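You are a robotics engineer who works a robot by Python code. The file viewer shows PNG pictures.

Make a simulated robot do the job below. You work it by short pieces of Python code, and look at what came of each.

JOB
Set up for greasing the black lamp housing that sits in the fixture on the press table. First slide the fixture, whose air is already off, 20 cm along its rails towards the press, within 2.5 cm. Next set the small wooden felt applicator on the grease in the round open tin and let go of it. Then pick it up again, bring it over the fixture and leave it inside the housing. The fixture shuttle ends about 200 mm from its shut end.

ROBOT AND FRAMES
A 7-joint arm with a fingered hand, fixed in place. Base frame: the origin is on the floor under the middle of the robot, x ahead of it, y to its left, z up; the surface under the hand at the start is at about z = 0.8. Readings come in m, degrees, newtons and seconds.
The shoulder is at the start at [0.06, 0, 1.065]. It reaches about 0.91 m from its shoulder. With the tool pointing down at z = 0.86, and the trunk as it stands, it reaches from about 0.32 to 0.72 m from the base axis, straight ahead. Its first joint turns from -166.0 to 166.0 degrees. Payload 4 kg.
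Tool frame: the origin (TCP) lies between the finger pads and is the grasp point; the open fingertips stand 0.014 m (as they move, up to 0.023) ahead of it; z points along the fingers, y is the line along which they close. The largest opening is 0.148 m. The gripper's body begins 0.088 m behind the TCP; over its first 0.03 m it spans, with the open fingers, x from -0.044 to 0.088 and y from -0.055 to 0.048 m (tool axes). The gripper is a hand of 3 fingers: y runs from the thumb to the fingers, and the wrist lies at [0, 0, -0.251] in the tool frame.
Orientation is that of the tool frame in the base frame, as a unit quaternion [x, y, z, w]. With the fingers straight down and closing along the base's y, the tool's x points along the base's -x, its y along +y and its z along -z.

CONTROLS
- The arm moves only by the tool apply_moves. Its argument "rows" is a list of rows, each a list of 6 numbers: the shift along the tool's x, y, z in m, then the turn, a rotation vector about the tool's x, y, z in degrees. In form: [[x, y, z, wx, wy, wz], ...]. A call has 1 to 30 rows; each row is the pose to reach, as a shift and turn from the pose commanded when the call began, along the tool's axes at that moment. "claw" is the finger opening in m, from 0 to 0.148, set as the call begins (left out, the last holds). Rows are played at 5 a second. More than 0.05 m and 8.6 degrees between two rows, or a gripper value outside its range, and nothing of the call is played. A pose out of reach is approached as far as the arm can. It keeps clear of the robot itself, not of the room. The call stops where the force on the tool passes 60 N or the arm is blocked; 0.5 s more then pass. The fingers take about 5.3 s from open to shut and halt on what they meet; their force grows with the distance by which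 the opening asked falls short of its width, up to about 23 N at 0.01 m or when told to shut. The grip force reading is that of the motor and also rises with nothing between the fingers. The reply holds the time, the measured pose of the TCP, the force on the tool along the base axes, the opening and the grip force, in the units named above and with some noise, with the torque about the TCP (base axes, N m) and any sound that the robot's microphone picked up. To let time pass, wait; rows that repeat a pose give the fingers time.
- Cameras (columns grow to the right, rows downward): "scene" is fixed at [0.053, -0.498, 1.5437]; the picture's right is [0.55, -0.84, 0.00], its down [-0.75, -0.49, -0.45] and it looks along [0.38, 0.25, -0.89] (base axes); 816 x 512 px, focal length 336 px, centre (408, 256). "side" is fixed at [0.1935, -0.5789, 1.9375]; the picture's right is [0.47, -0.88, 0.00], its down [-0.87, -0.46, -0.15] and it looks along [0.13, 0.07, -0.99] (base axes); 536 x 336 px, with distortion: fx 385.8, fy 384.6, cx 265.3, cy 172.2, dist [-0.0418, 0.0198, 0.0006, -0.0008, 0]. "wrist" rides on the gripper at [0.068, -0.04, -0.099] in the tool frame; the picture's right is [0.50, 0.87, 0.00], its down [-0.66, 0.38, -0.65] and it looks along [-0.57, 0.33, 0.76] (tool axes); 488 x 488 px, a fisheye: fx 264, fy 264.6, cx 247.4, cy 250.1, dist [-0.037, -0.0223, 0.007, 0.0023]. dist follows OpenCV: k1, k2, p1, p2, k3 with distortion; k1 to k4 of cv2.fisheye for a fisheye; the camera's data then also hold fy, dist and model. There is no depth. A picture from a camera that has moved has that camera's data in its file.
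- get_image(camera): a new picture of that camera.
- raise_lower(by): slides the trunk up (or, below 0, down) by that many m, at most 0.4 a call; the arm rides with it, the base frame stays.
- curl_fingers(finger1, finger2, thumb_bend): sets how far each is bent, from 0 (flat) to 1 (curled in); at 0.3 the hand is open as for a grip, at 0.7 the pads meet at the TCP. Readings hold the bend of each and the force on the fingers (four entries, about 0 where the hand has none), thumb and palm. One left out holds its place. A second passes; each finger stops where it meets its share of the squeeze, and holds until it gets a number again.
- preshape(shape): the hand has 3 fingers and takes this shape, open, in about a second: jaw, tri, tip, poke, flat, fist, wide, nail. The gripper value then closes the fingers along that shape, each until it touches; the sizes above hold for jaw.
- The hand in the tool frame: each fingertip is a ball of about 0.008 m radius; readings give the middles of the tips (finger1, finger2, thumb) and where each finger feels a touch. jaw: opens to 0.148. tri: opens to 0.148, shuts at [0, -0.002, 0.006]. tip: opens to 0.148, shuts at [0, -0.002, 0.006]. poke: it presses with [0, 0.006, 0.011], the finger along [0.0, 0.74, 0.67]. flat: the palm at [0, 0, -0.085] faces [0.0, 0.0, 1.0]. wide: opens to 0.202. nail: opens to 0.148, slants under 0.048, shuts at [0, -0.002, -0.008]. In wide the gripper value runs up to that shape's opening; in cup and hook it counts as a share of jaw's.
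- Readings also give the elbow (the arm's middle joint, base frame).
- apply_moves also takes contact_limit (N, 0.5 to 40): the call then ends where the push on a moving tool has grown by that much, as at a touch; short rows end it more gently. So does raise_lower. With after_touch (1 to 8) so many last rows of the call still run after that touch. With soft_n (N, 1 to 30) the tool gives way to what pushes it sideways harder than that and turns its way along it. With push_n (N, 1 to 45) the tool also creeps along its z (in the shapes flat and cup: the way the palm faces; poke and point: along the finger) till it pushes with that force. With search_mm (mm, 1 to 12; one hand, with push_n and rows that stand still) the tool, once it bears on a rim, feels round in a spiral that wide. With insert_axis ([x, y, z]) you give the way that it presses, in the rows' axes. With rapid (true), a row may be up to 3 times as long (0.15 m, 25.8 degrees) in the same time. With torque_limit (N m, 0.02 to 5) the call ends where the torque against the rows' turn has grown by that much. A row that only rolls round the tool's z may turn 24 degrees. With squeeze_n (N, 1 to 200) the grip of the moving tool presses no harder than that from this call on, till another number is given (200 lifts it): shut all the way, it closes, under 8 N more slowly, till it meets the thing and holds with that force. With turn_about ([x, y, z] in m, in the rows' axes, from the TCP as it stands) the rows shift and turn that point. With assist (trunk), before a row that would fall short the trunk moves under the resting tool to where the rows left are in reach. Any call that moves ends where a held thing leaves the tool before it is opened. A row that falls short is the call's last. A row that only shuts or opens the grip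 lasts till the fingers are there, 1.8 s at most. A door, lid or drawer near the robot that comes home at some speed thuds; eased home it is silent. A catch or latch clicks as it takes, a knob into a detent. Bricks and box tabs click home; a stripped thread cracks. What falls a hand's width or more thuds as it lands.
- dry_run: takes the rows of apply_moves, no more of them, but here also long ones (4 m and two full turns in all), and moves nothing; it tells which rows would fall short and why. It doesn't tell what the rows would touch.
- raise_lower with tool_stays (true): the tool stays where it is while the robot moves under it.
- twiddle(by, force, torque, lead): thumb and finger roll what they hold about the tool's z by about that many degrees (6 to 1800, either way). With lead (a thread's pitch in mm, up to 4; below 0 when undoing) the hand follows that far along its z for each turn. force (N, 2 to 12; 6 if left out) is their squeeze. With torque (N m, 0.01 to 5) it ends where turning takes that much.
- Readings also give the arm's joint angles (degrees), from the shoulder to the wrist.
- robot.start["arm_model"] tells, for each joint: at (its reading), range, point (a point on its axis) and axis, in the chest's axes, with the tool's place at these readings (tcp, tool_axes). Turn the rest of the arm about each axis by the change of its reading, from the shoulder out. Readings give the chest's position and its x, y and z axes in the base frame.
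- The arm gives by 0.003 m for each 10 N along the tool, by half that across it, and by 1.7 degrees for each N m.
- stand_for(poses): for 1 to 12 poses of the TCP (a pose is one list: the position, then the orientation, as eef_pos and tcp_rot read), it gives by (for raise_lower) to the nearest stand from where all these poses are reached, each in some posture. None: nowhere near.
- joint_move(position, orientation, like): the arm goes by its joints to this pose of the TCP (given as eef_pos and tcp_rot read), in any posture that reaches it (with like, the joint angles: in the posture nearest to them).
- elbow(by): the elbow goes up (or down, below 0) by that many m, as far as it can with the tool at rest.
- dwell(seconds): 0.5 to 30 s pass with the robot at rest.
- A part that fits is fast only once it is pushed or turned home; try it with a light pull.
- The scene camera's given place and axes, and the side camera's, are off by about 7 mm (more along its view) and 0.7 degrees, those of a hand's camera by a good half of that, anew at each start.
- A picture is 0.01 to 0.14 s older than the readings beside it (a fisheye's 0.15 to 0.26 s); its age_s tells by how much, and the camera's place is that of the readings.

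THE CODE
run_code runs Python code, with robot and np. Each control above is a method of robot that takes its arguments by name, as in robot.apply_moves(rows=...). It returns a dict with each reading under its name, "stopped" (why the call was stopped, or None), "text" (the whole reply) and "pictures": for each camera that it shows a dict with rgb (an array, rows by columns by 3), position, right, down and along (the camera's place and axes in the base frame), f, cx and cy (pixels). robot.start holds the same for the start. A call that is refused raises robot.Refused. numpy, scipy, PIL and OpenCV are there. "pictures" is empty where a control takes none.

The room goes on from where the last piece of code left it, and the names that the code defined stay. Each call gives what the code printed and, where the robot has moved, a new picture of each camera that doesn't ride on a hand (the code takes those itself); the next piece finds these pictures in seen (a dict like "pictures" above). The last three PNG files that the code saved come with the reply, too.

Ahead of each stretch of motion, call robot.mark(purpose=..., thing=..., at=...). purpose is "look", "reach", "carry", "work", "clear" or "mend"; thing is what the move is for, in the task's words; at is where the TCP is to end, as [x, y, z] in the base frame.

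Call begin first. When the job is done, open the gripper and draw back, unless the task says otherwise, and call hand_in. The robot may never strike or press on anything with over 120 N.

Request:
begin()

```text
The code runs in /workdir/runs/start0.
t: 0.0
eef_pos: [0.2761, -0.3845, 1.2674]
tcp_rot: [0.0, 1.0, 0.0, 0.001]
wrist_force: [0.0, 0.8, 0.1]
ft_torque: [-0.01, -0.02, -0.02]
grip_width: 0.148
grasp_force: 0.0
shape: jaw
bend: [0.3, 0.3, 0.3]
finger forces: [0.0, 0.0, 0.1, 0.0, 0.1, 0.0]
fingertips: [[0.0709, 0.0411, 0.0059], [-0.0707, 0.0405, 0.0058], [0.0002, -0.0818, 0.0059]]
joint angles: [61.0, 20.9, 0.7, 47.8, -0.3, 111.3, -150.5]
elbow: [0.1365, -0.1319, 1.3658]
trunk travel left (down, up): [-0.5, 0.09]
chest position: [0.0005, -0.0013, 1.0655]
chest axes: [[1.0, 0.0002, 0.0], [-0.0002, 1.0, 0.0], [0.0, 0.0, 1.0]]
at 0 s; pictures: scene, side
```

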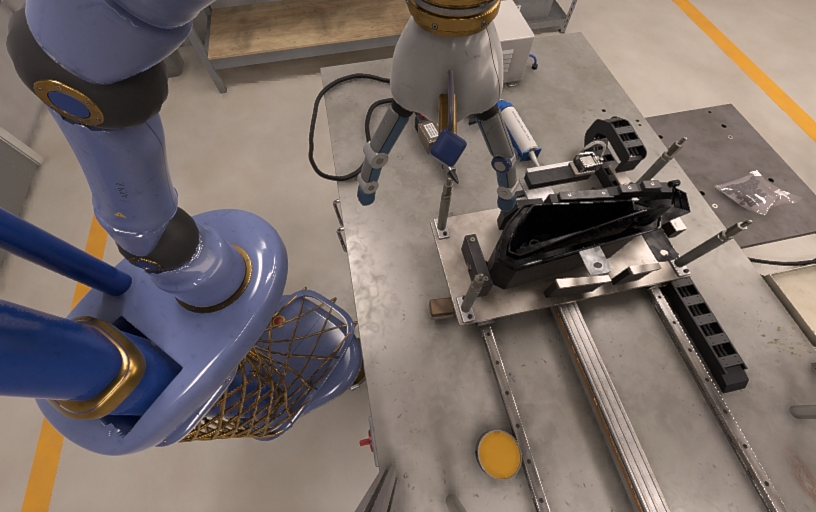

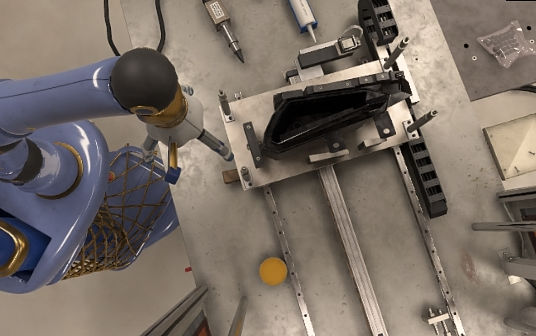

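```python
import numpy as np, cv2, json
from PIL import Image
print(robot.start.keys())
print(robot.start['arm_model'])
P=robot.start['pictures']
for k,v in P.items():
    print(k,{a:b for a,b in v.items() if a!='rgb'})
w=robot.get_image(camera='wrist')
print(w['text'])
W0=w['pictures']['wrist']
print({a:b for a,b in W0.items() if a!='rgb'})
def up(rgb,name,box=None,s=2):
    im=Image.fromarray(np.asarray(rgb).astype(np.uint8))
    if box: im=im.crop(box)
    im=im.resize((int(im.width*s),int(im.height*s)),Image.LANCZOS); im.save(name)
up(P['scene']['rgb'],'a.png',(380,80,816,512),3)
up(P['side']['rgb'],'b.png',None,3)
up(W0['rgb'],'c.png',None,2)
```

```text
dict_keys(['stopped', 'text', 't', 'eef_pos', 'tcp_rot', 'wrist_force', 'ft_torque', 'grip_width', 'grasp_force', 'shape', 'bend', 'finger forces', 'fingertips', 'joint angles', 'elbow', 'trunk travel left (down, up)', 'chest position', 'chest axes', 'pictures', 'arm_model'])
{'at': [61.04, 20.91, 0.68, 47.76, -0.26, 111.33, -150.49], 'range': [[-164.0, 164.0], [-84.0, 118.0], [-147.0, 147.0], [2.0, 147.0], [-164.0, 164.0], [-115.0, 115.0], [-172.0, 172.0]], 'point': [[0.06, 0.0, -0.1617], [0.06, 0.0, 0.0002], [0.0774, -0.0315, 0.0945], [0.1351, -0.1347, 0.3016], [0.1758, -0.2071, 0.3733], [0.2767, -0.3854, 0.4533], [0.2767, -0.3854, 0.3833]], 'axis': [[0.0, 0.0, -1.0], [0.8749, 0.4842, 0.0], [0.1728, -0.3122, 0.9342], [0.8695, 0.4939, 0.0042], [0.4587, -0.8107, 0.3638], [0.8703, 0.4925, 0.0], [0.0001, -0.0001, -1.0]], 'slides': [False, False, False, False, False, False, False], 'tcp': [0.2767, -0.3854, 0.2026], 'tool_axes': [[-1.0, 0.0001, -0.0001], [0.0001, 1.0, -0.0001], [0.0001, -0.0001, -1.0]]}
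scene {'position': array([ 0.053 , -0.498 ,  1.5437]), 'right': array([ 0.5471, -0.8371,  0.    ]), 'down': array([-0.7477, -0.4886, -0.4496]), 'along': array([ 0.3764,  0.246 , -0.8932]), 'f': 335.5, 'cx': 408.0, 'cy': 256.0, 'age_s': 0.11}
wrist {'position': array([ 0.2087, -0.4237,  1.366 ]), 'right': array([-5.009e-01,  8.655e-01,  6.000e-04]), 'down': array([0.6551, 0.3786, 0.6538]), 'along': array([ 0.5656,  0.3279, -0.7567]), 'f': 264.0, 'cx': 247.4, 'cy': 250.1, 'fy': 264.6, 'dist': array([-0.037 , -0.0223,  0.007 ,  0.0023]), 'model': 'fisheye', 'age_s': 0.246}
side {'position': array([ 0.1935, -0.5789,  1.9375]), 'right': array([ 0.4672, -0.8842,  0.    ]), 'down': array([-0.8744, -0.462 , -0.1485]), 'along': array([ 0.1313,  0.0694, -0.9889]), 'f': 385.8, 'cx': 265.3, 'cy': 172.2, 'fy': 384.6, 'dist': array([-0.0418,  0.0198,  0.0006, -0.0008,  0.    ]), 'model': 'radial', 'age_s': 0.101}
taken
{'position': array([ 0.2087, -0.4237,  1.366 ]), 'right': array([-5.009e-01,  8.655e-01,  6.000e-04]), 'down': array([0.6551, 0.3786, 0.6538]), 'along': array([ 0.5656,  0.3279, -0.7567]), 'f': 264.0, 'cx': 247.4, 'cy': 250.1, 'fy': 264.6, 'dist': array([-0.037 , -0.0223,  0.007 ,  0.0023]), 'model': 'fisheye', 'age_s': 0.246}
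at 0 s; pictures: a.png, b.png, c.png
```

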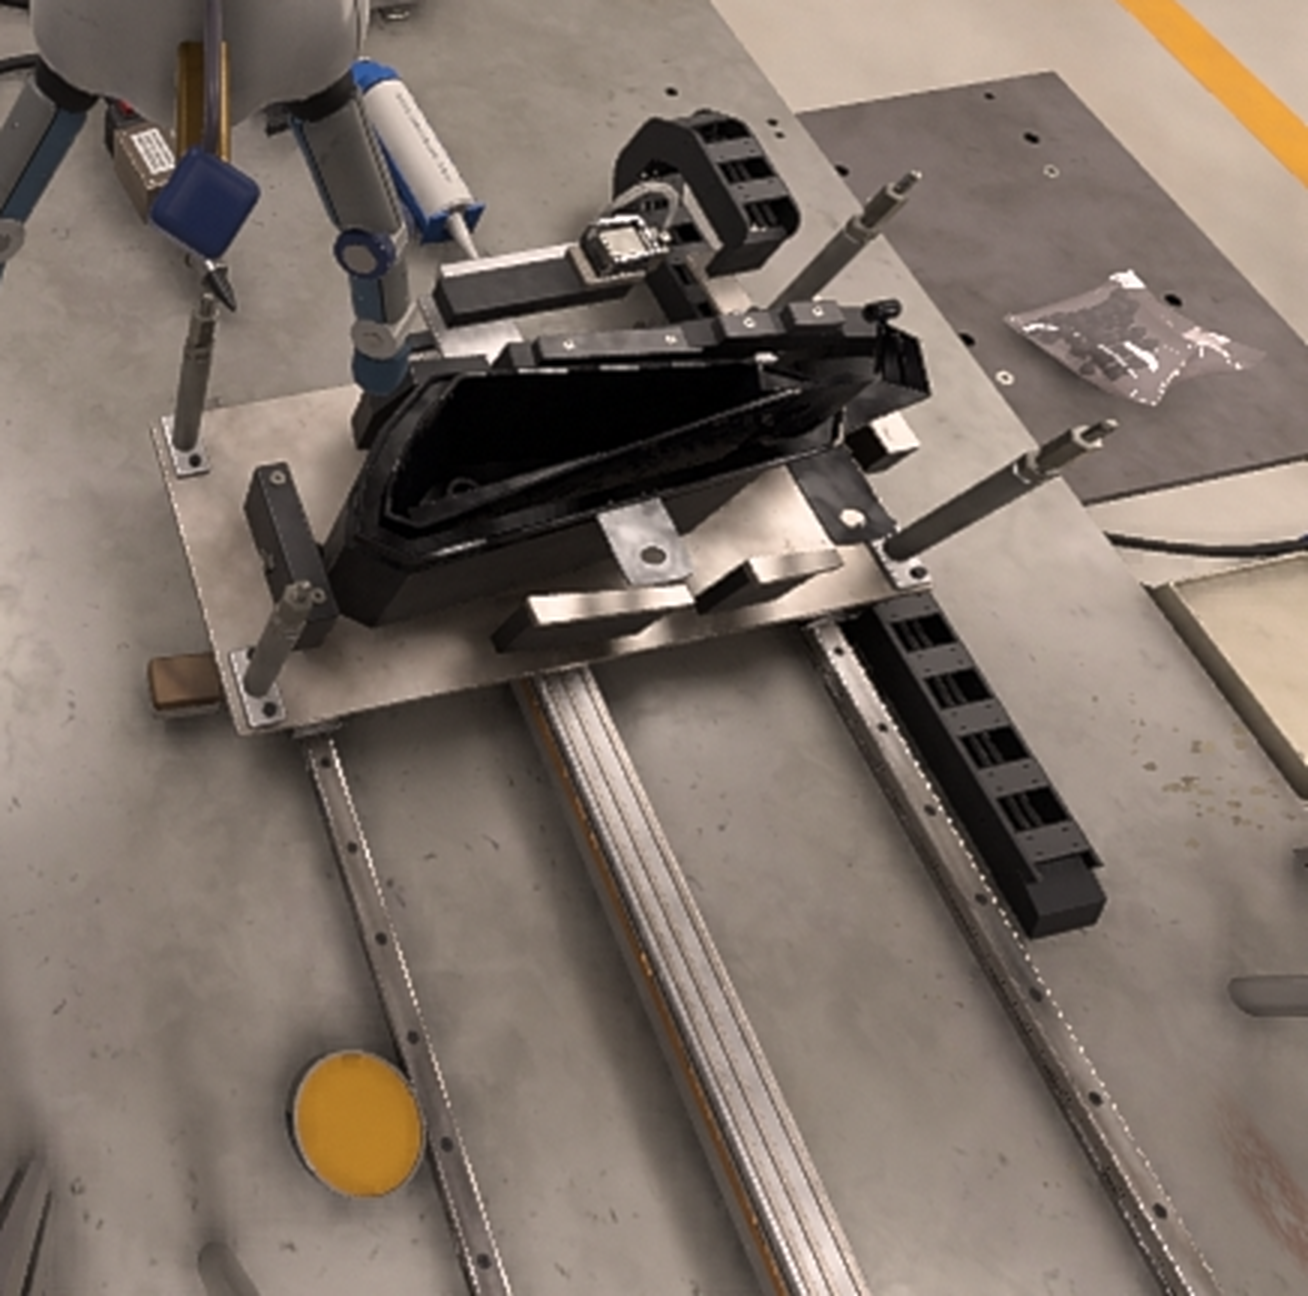

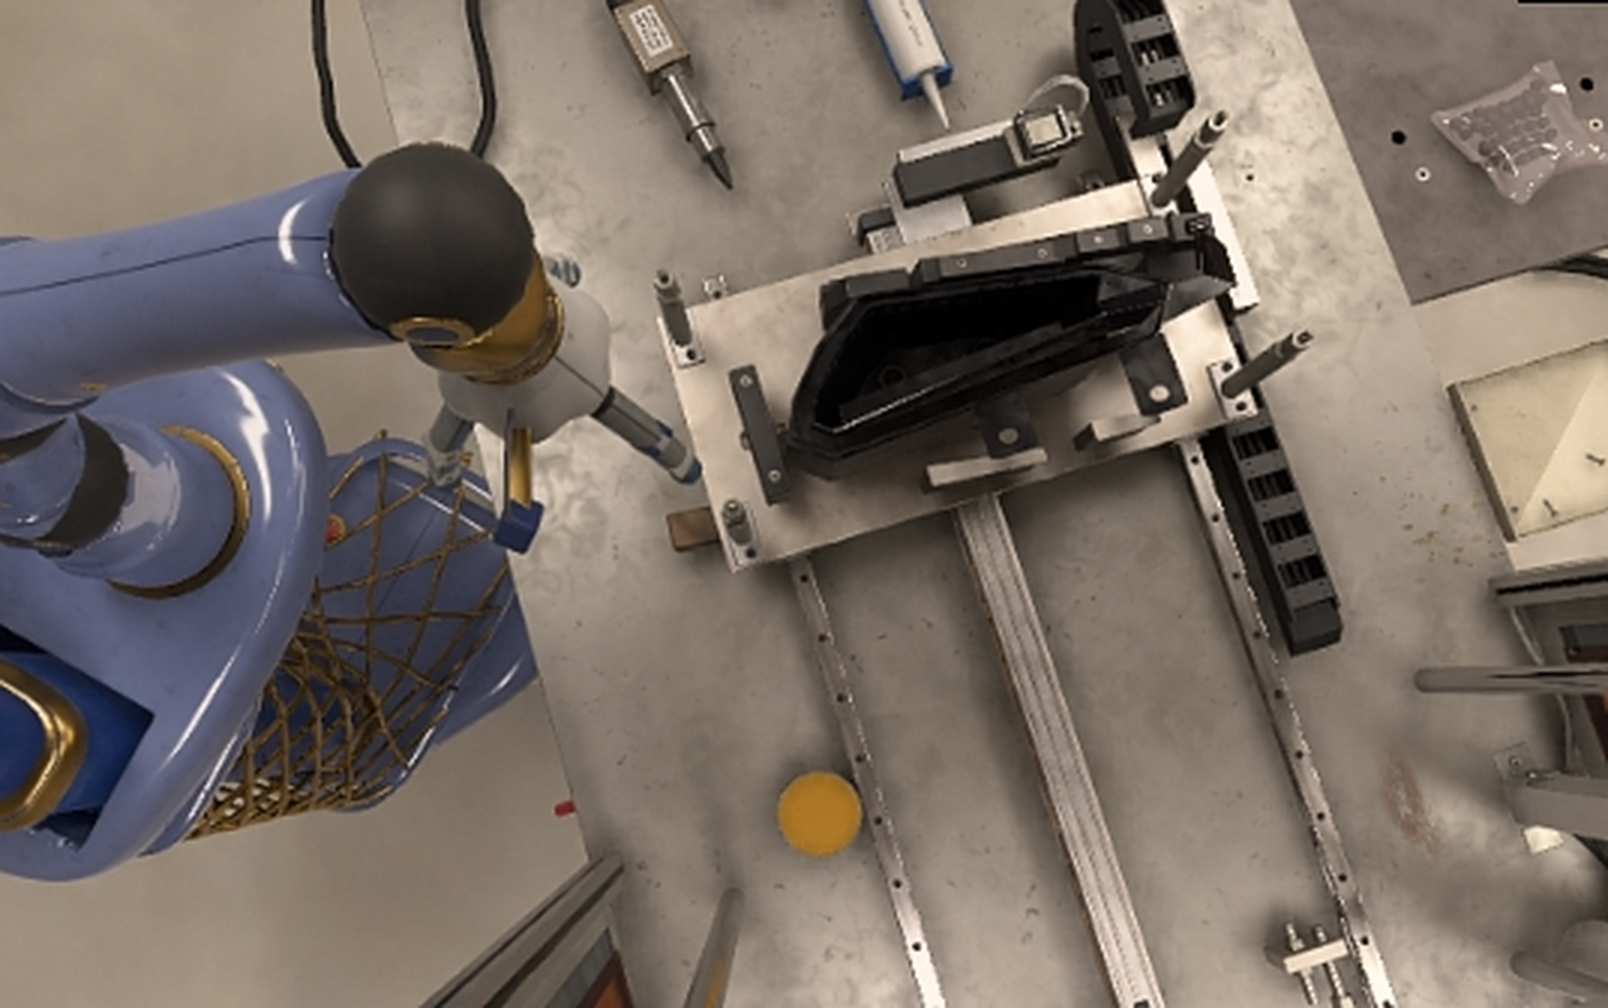

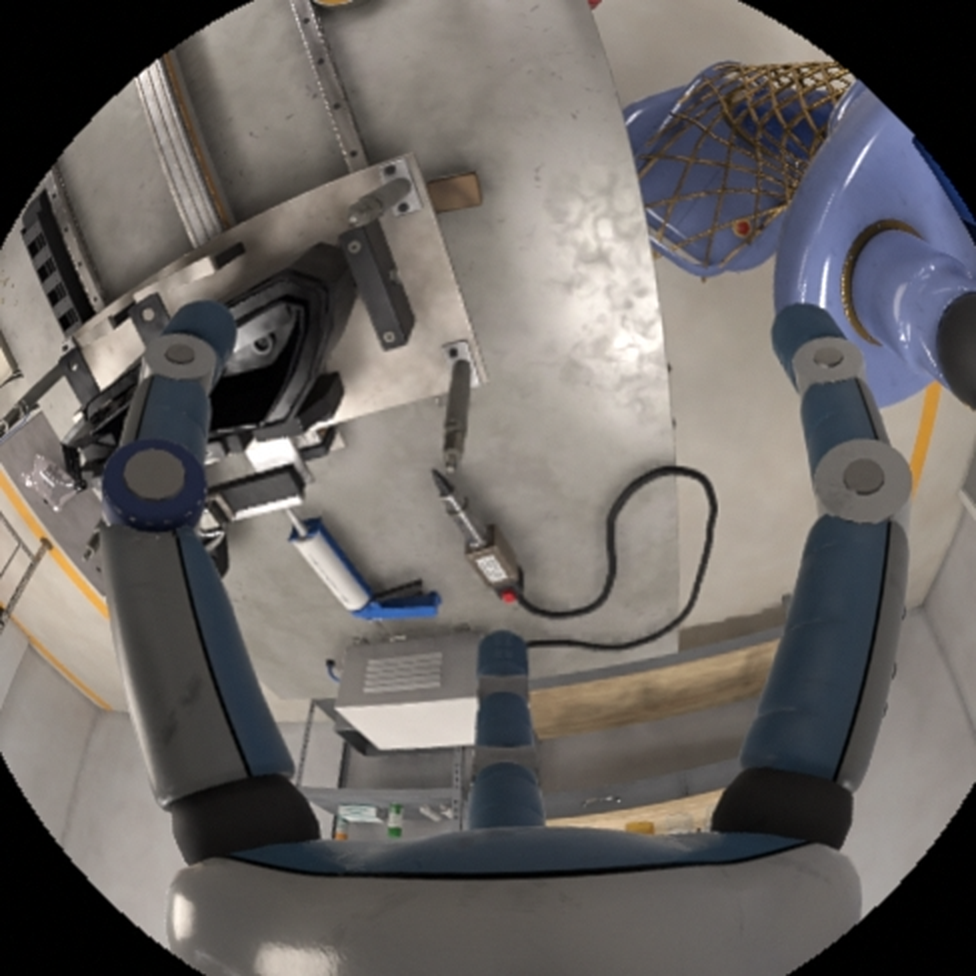

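```python
from scipy.spatial.transform import Rotation as R
np.set_printoptions(precision=4,suppress=True)
def Kof(c): return np.array([[c['f'],0,c['cx']],[0,c.get('fy',c['f']),c['cy']],[0,0,1.]])
def Rof(c):
    M=np.array([c['right'],c['down'],c['along']]).T
    return M
def ray(c,u,v):
    K=Kof(c); p=np.array([[[u,v]]],float)
    if c.get('model')=='fisheye': n=cv2.fisheye.undistortPoints(p,K,np.array(c['dist']).reshape(4,1))[0,0]
    elif 'dist' in c: n=cv2.undistortPoints(p,K,np.array(c['dist']))[0,0]
    else: n=np.array([(u-c['cx'])/c['f'],(v-c['cy'])/c['f']])
    d=Rof(c)@np.array([n[0],n[1],1.]); return np.array(c['position']),d/np.linalg.norm(d)
def proj(c,X):
    X=np.atleast_2d(np.array(X,float)); pc=(X-np.array(c['position']))@Rof(c)
    K=Kof(c)
    if c.get('model')=='fisheye':
        r=np.hypot(pc[:,0],pc[:,1]); th=np.arctan2(r,pc[:,2]); k=c['dist']
        td=th*(1+k[0]*th**2+k[1]*th**4+k[2]*th**6+k[3]*th**8)
        return np.c_[K[0,0]*td*pc[:,0]/r+K[0,2],K[1,1]*td*pc[:,1]/r+K[1,2]]
    d=np.array(c['dist']) if 'dist' in c else np.zeros(5)
    return cv2.projectPoints(pc.reshape(-1,1,3),np.zeros(3),np.zeros(3),K,d)[0].reshape(-1,2)
def onz(c,u,v,z):
    o,d=ray(c,u,v); return o+d*(z-o[2])/d[2]
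def tri(*obs):
    A=np.zeros((3,3));b=np.zeros(3);rs=[]
    for c,u,v in obs:
        o,d=ray(c,u,v);M=np.eye(3)-np.outer(d,d);A+=M;b+=M@o;rs.append((o,M))
    X=np.linalg.solve(A,b)
    return X,[round(float(np.linalg.norm(M@(X-o))),4) for o,M in rs]
S0=P['scene'];D0=P['side']
def sa(x,y): return (S0,380+x/3-0.33,80+y/3-0.33)
def sb(x,y): return (D0,x/3-0.33,y/3-0.33)
def sc(x,y): return (W0,x/2-0.25,y/2-0.25)
pts={
'plate corner near-lead':[sa(243,735),sb(733,572),sc(412,153)],
'plate corner near-trail':[sa(160,417),sb(657,316),sc(487,381)],
'post near-lead top':[sa(300,592),sb(733,508),sc(352,219)],
'post near-trail top':[sa(208,297),sb(662,274),sc(451,470)],
'post far-lead top':[sa(1112,425),sb(1307,336)],
'post far-trail top':[sa(915,176),sb(1222,117)],
'tin':[sa(358,1124),sb(820,813)],
'appl corner a':[sa(149,660),sb(667,515),sc(482,204)],
'appl corner b':[sa(155,707),sb(675,551),sc(476,172)],
'block screw1':[sa(278,477),sb(745,381),sc(389,337)],
'block screw2':[sa(317,596),sb(773,475),sc(354,247)],
'railhole1':[sa(325,762),sb(805,578),sc(353,154)],
'railhole2':[sa(352,848),sb(822,637),sc(337,105)],
'railhole3':[sa(381,939),sb(841,697),sc(322,62)],
'railhole4':[sa(413,1037),sb(860,758)],
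'railhole5':[sa(446,1144),sb(878,821)],
'railhole6':[sa(484,1261),sb(897,883)],
'Rrail1':[sa(839,651),sb(1195,460)],
'Rrail7':[sa(1160,1210),sb(1321,816)],
'bolt':[sa(269,708),sb(749,552),sc(391,171)],
'bolt2':[sa(194,461),sb(692,356),sc(453,351)],
}
for k,o in pts.items():
    print(k,*tri(*o), '| 2cam',tri(*o[:2])[0])
```

```text
plate corner near-lead [ 0.261  -0.481   0.8805] [0.0072, 0.0044, 0.003] | 2cam [ 0.2591 -0.4831  0.8931]
plate corner near-trail [ 0.4408 -0.3038  0.8827] [0.0088, 0.0068, 0.0066] | 2cam [ 0.4409 -0.3066  0.8913]
post near-lead top [ 0.2948 -0.4734  1.0478] [0.0051, 0.0044, 0.0011] | 2cam [ 0.2938 -0.4738  1.0496]
post near-trail top [ 0.4358 -0.3327  1.0513] [0.0055, 0.004, 0.0019] | 2cam [ 0.4351 -0.3343  1.0544]
post far-lead top [ 0.6219 -0.8074  1.0692] [0.0036, 0.0036] | 2cam [ 0.6219 -0.8074  1.0692]
post far-trail top [ 0.7608 -0.6719  1.067 ] [0.0033, 0.0033] | 2cam [ 0.7608 -0.6719  1.067 ]
tin [ 0.1038 -0.6509  0.8747] [0.0041, 0.0041] | 2cam [ 0.1038 -0.6509  0.8747]
appl corner a [ 0.2804 -0.3983  0.8551] [0.0062, 0.0053, 0.0019] | 2cam [ 0.2811 -0.3989  0.8556]
appl corner b [ 0.2544 -0.4199  0.8502] [0.0058, 0.0044, 0.002] | 2cam [ 0.2544 -0.4211  0.8535]
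block screw1 [ 0.4118 -0.4157  0.9414] [0.0058, 0.0048, 0.0025] | 2cam [ 0.411  -0.4169  0.9465]
block screw2 [ 0.3476 -0.4783  0.9434] [0.0064, 0.0054, 0.0019] | 2cam [ 0.3468 -0.4792  0.9483]
railhole1 [ 0.2908 -0.5395  0.833 ] [0.006, 0.004, 0.0025] | 2cam [ 0.289  -0.5405  0.8446]
railhole2 [ 0.2477 -0.5805  0.8358] [0.0069, 0.0046, 0.003] | 2cam [ 0.2459 -0.5809  0.8513]
railhole3 [ 0.2071 -0.6226  0.8305] [0.0073, 0.0041, 0.0034] | 2cam [ 0.2046 -0.6215  0.8554]
railhole4 [ 0.1637 -0.6614  0.8618] [0.0041, 0.0041] | 2cam [ 0.1637 -0.6614  0.8618]
railhole5 [ 0.1222 -0.7001  0.868 ] [0.003, 0.003] | 2cam [ 0.1222 -0.7001  0.868 ]
railhole6 [ 0.0823 -0.739   0.8728] [0.0026, 0.0026] | 2cam [ 0.0823 -0.739   0.8728]
Rrail1 [ 0.5658 -0.8186  0.8475] [0.0034, 0.0034] | 2cam [ 0.5658 -0.8186  0.8475]
Rrail7 [ 0.3156 -1.0603  0.8547] [0.0012, 0.0012] | 2cam [ 0.3156 -1.0603  0.8547]
bolt [ 0.2825 -0.4871  0.8947] [0.0069, 0.0051, 0.0022] | 2cam [ 0.2811 -0.4885  0.9032]
bolt2 [ 0.4223 -0.3501  0.8855] [0.0045, 0.0042, 0.0027] | 2cam [ 0.4223 -0.3509  0.8891]
at 0 s; pictures: none, as the robot has not moved
```

```python
def grab(cam,n=6):
    ims=[];c=None
    for i in range(n):
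        c=robot.get_image(camera=cam)['pictures'][cam]; ims.append(np.asarray(c['rgb'],float))
    c=dict(c); c['rgb']=np.mean(ims,0); return c
S0=grab('scene');D0=grab('side');W0=grab('wrist')
def view(c,name,box=None,s=4,gamma=1.0,marks=None,grid=10):
    a=np.asarray(c['rgb'],float)
    if box is None: box=(0,0,a.shape[1],a.shape[0])
    a=a[box[1]:box[3],box[0]:box[2]]
    a=255*(a/255)**gamma
    a=cv2.resize(a.astype(np.float32),None,fx=s,fy=s,interpolation=cv2.INTER_CUBIC).clip(0,255).astype(np.uint8).copy()
    f=lambda u,v:(int(round((u-box[0]+.5)*s-.5)),int(round((v-box[1]+.5)*s-.5)))
    if grid:
        for u in range((box[0]//grid+1)*grid,box[2],grid):
            x,_=f(u,0);cv2.line(a,(x,0),(x,6),(0,255,0),1)
            if u%(2*grid)==0: cv2.putText(a,str(u),(x-12,18),0,0.4,(0,255,0),1)
        for v in range((box[1]//grid+1)*grid,box[3],grid):
            _,y=f(0,v);cv2.line(a,(0,y),(6,y),(0,255,0),1)
            if v%(2*grid)==0: cv2.putText(a,str(v),(8,y+4),0,0.4,(0,255,0),1)
    if marks is not None:
        for u,v in marks: cv2.circle(a,f(u,v),2,(255,0,0),-1)
    Image.fromarray(a).save(name)
view(S0,'a.png',(410,150,570,350),6,0.7)
view(D0,'b.png',(200,60,340,220),8,0.6)
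view(W0,'c.png',(90,50,260,250),6,0.7)
```

```text
at 0 s; pictures: a.png, b.png, c.png
```

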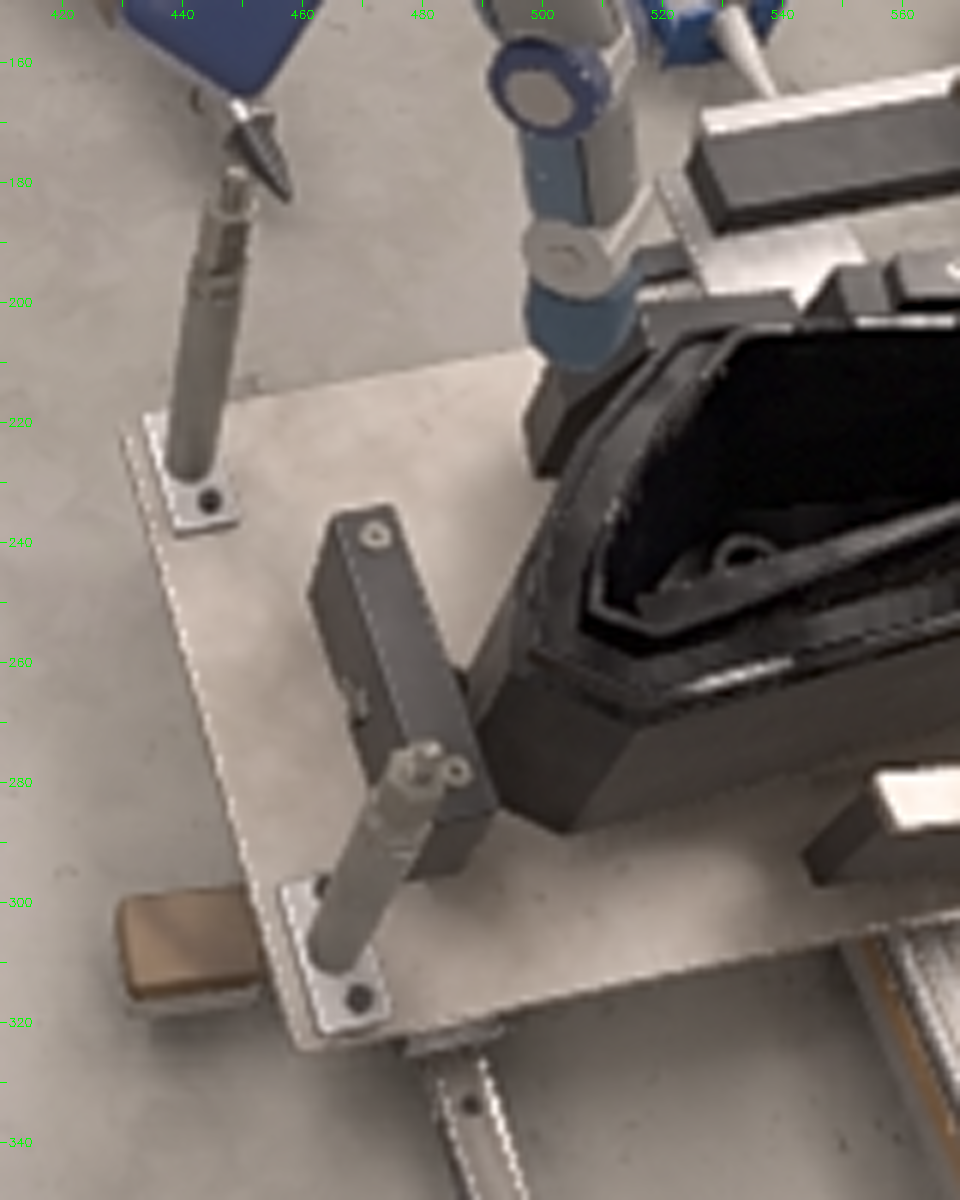

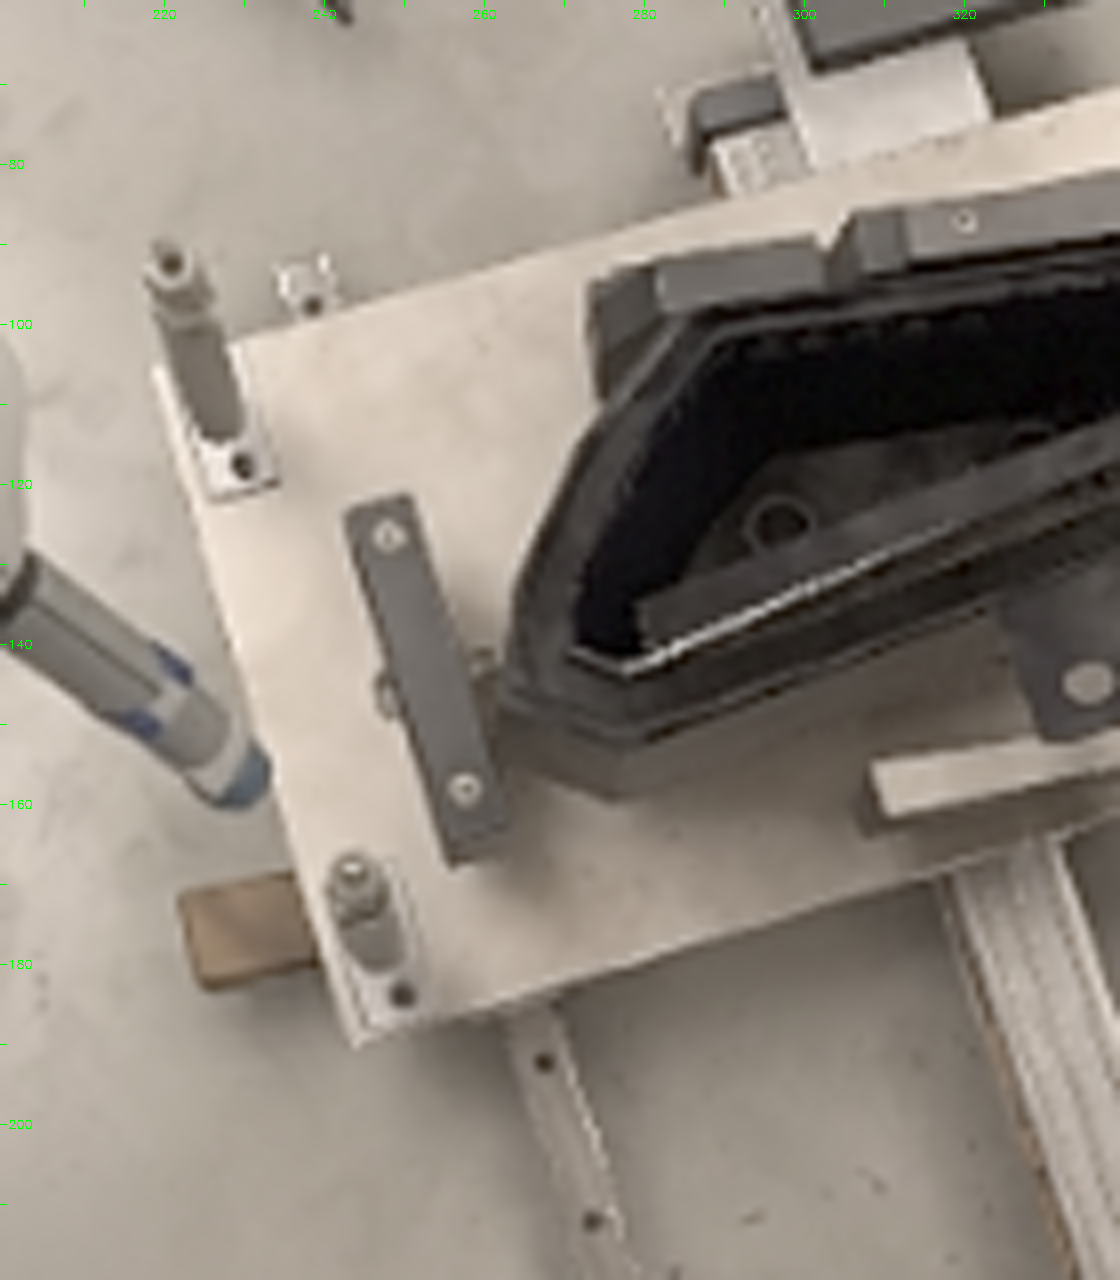

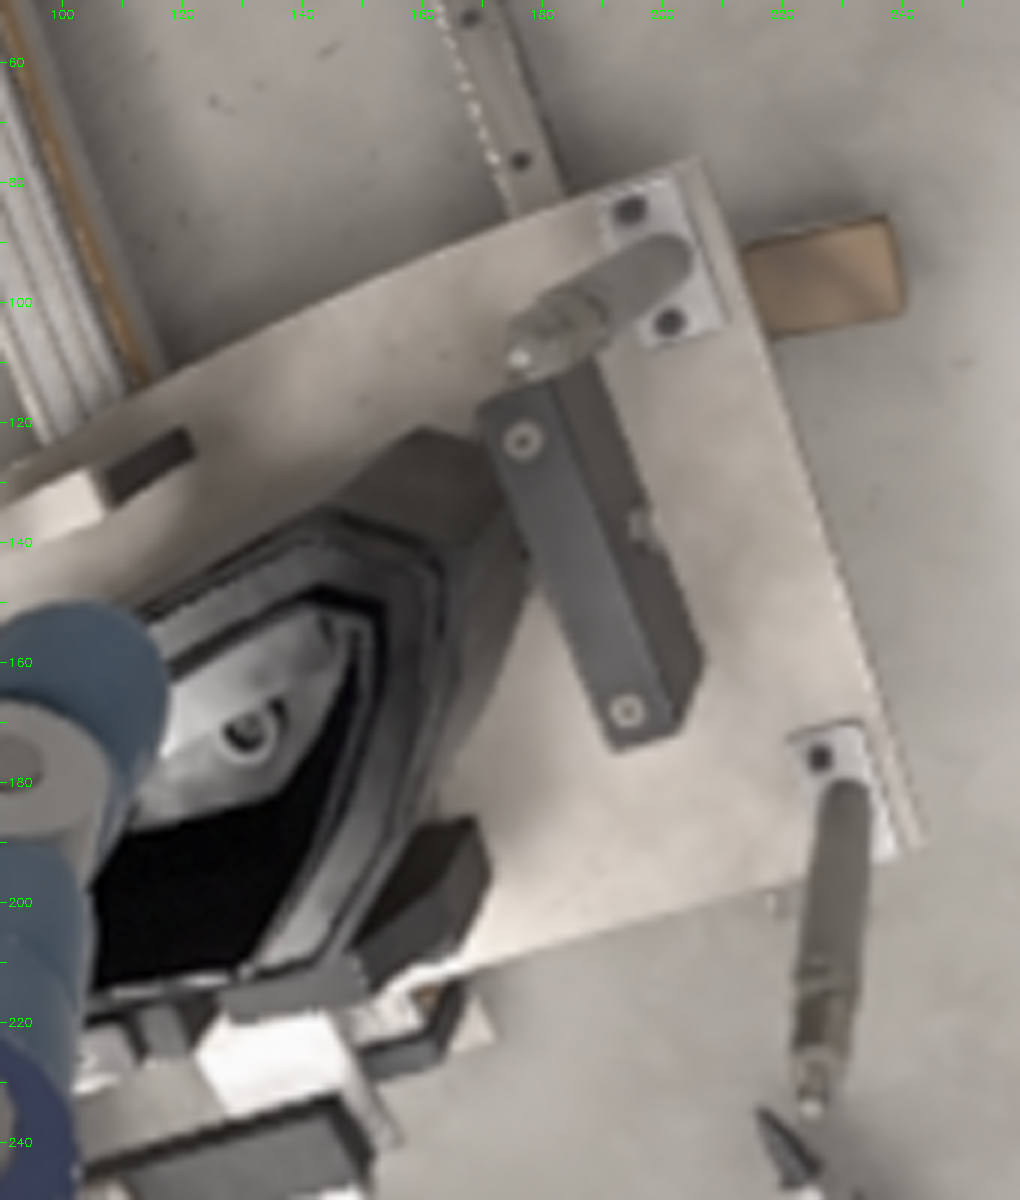

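```python
view(S0,'a.png',(560,110,780,330),5,0.6)
view(D0,'b.png',(300,20,460,180),7,0.55)
view(W0,'c.png',(0,100,170,300),6,0.7)
```

```text
at 0 s; pictures: a.png, b.png, c.png
```

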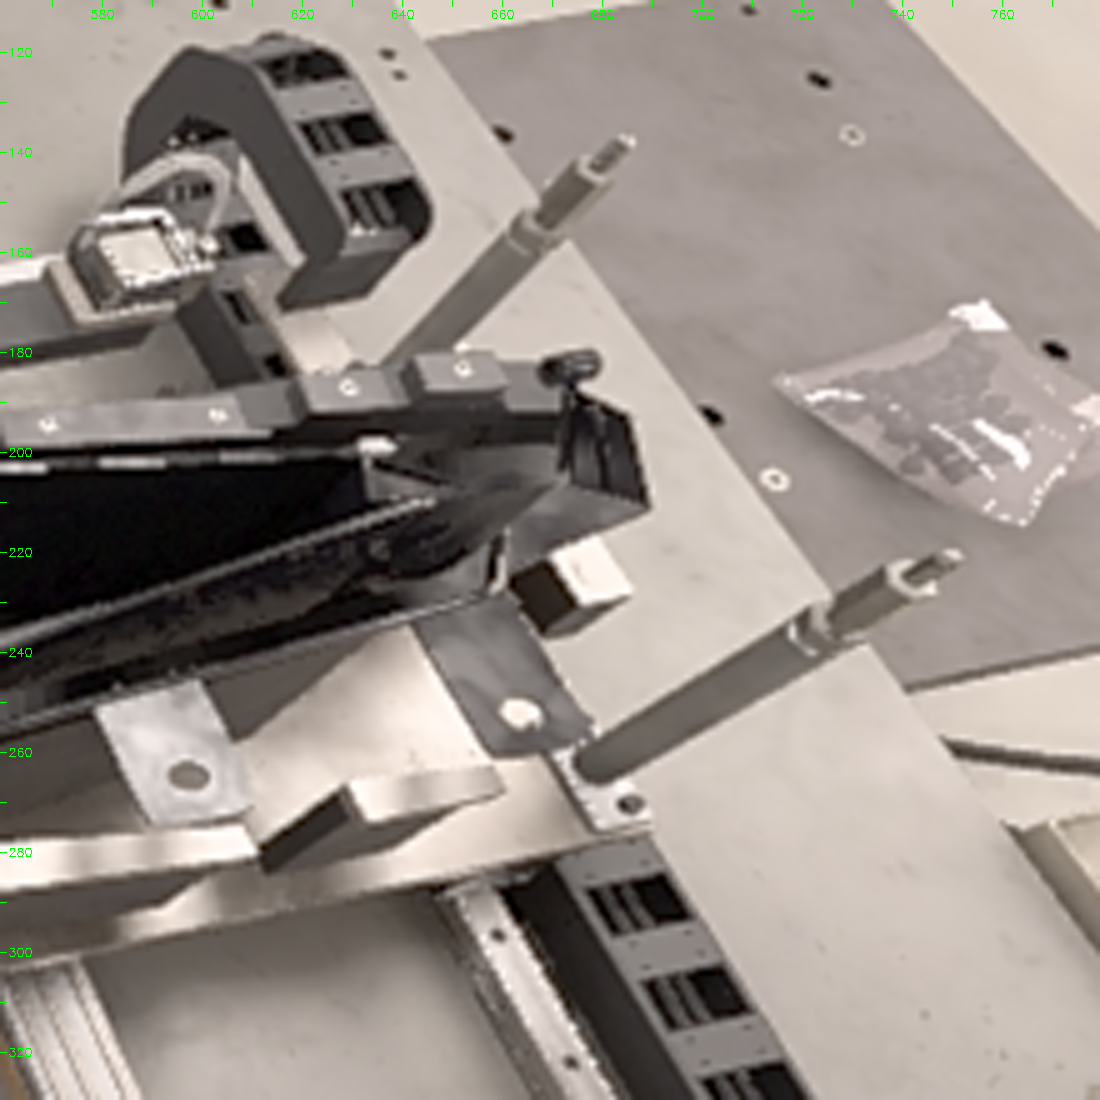

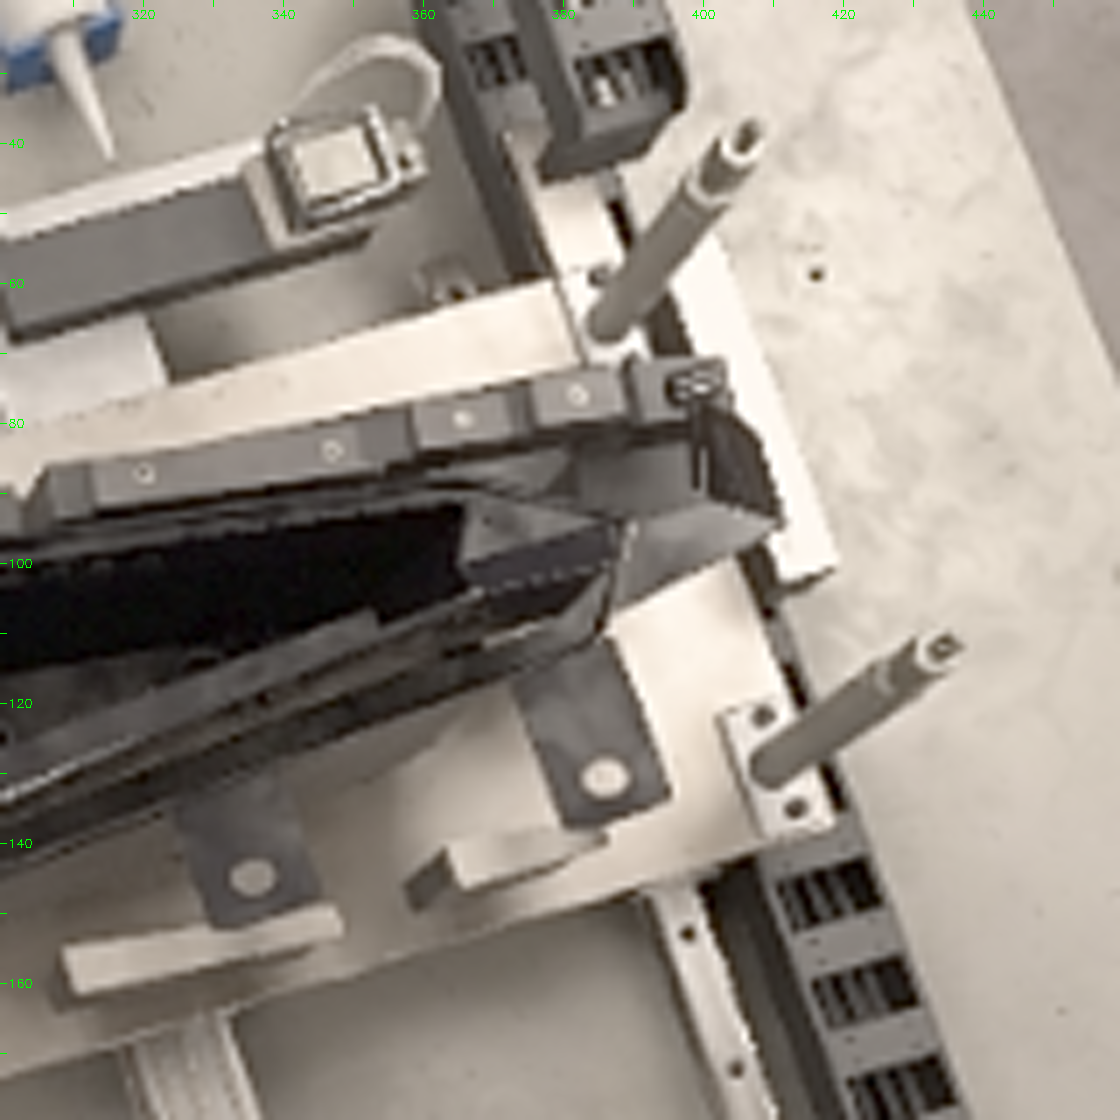

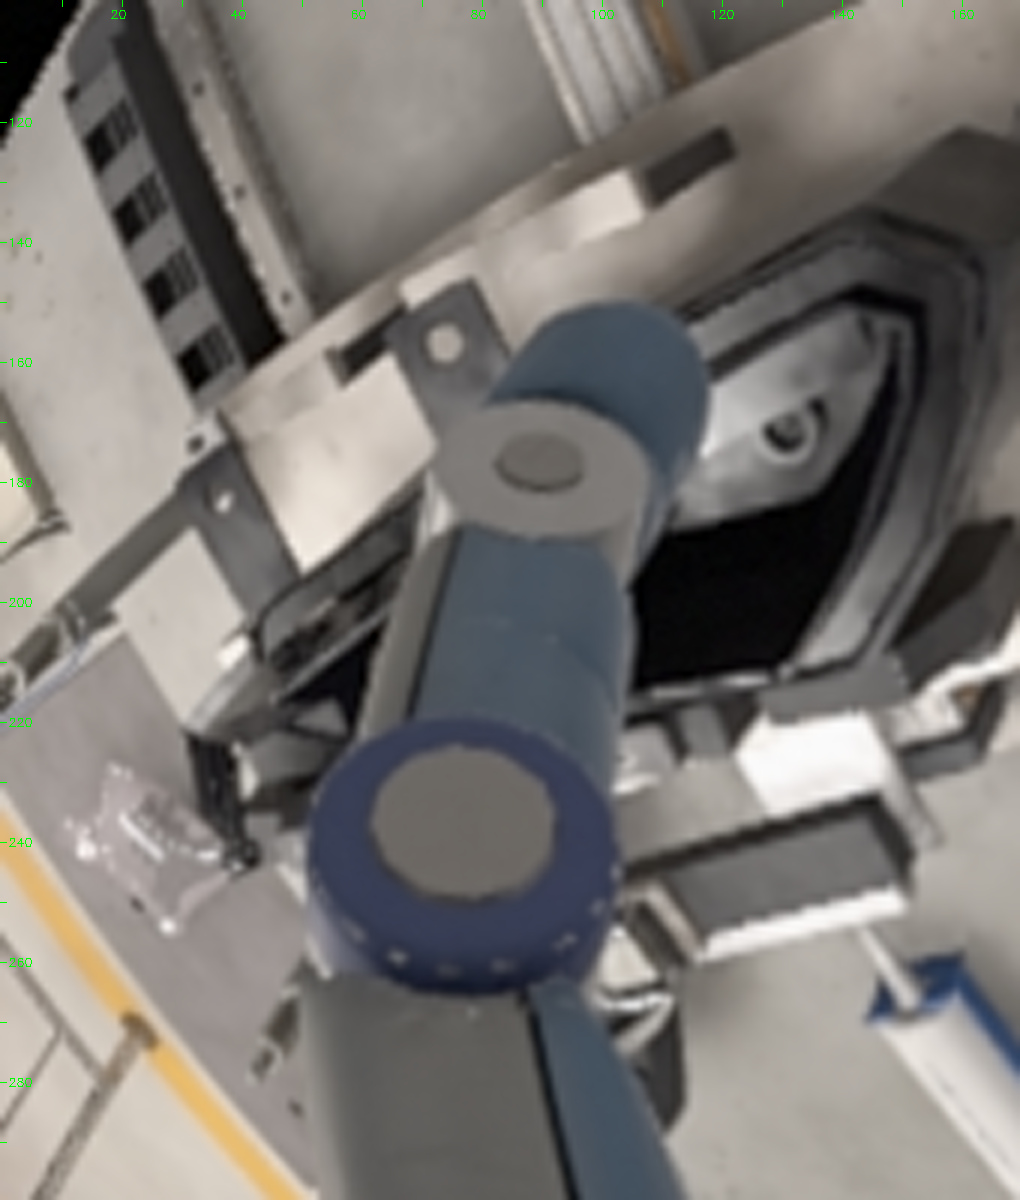

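```python
st=robot.start
def T_of(r): return np.array(r['eef_pos']),R.from_quat(r['tcp_rot'])
p0,R0=T_of(st)
tips=p0+R0.apply(np.array(st['fingertips']))
mk=np.vstack([tips,W0['position']])
view(S0,'d.png',(340,90,540,230),5,0.8,marks=proj(S0,mk))
view(D0,'e.png',(120,60,340,336),4,0.7,marks=proj(D0,mk))
view(S0,'f.png',(340,320,600,512),5,0.7)
```

```text
at 0 s; pictures: d.png, e.png, f.png
```

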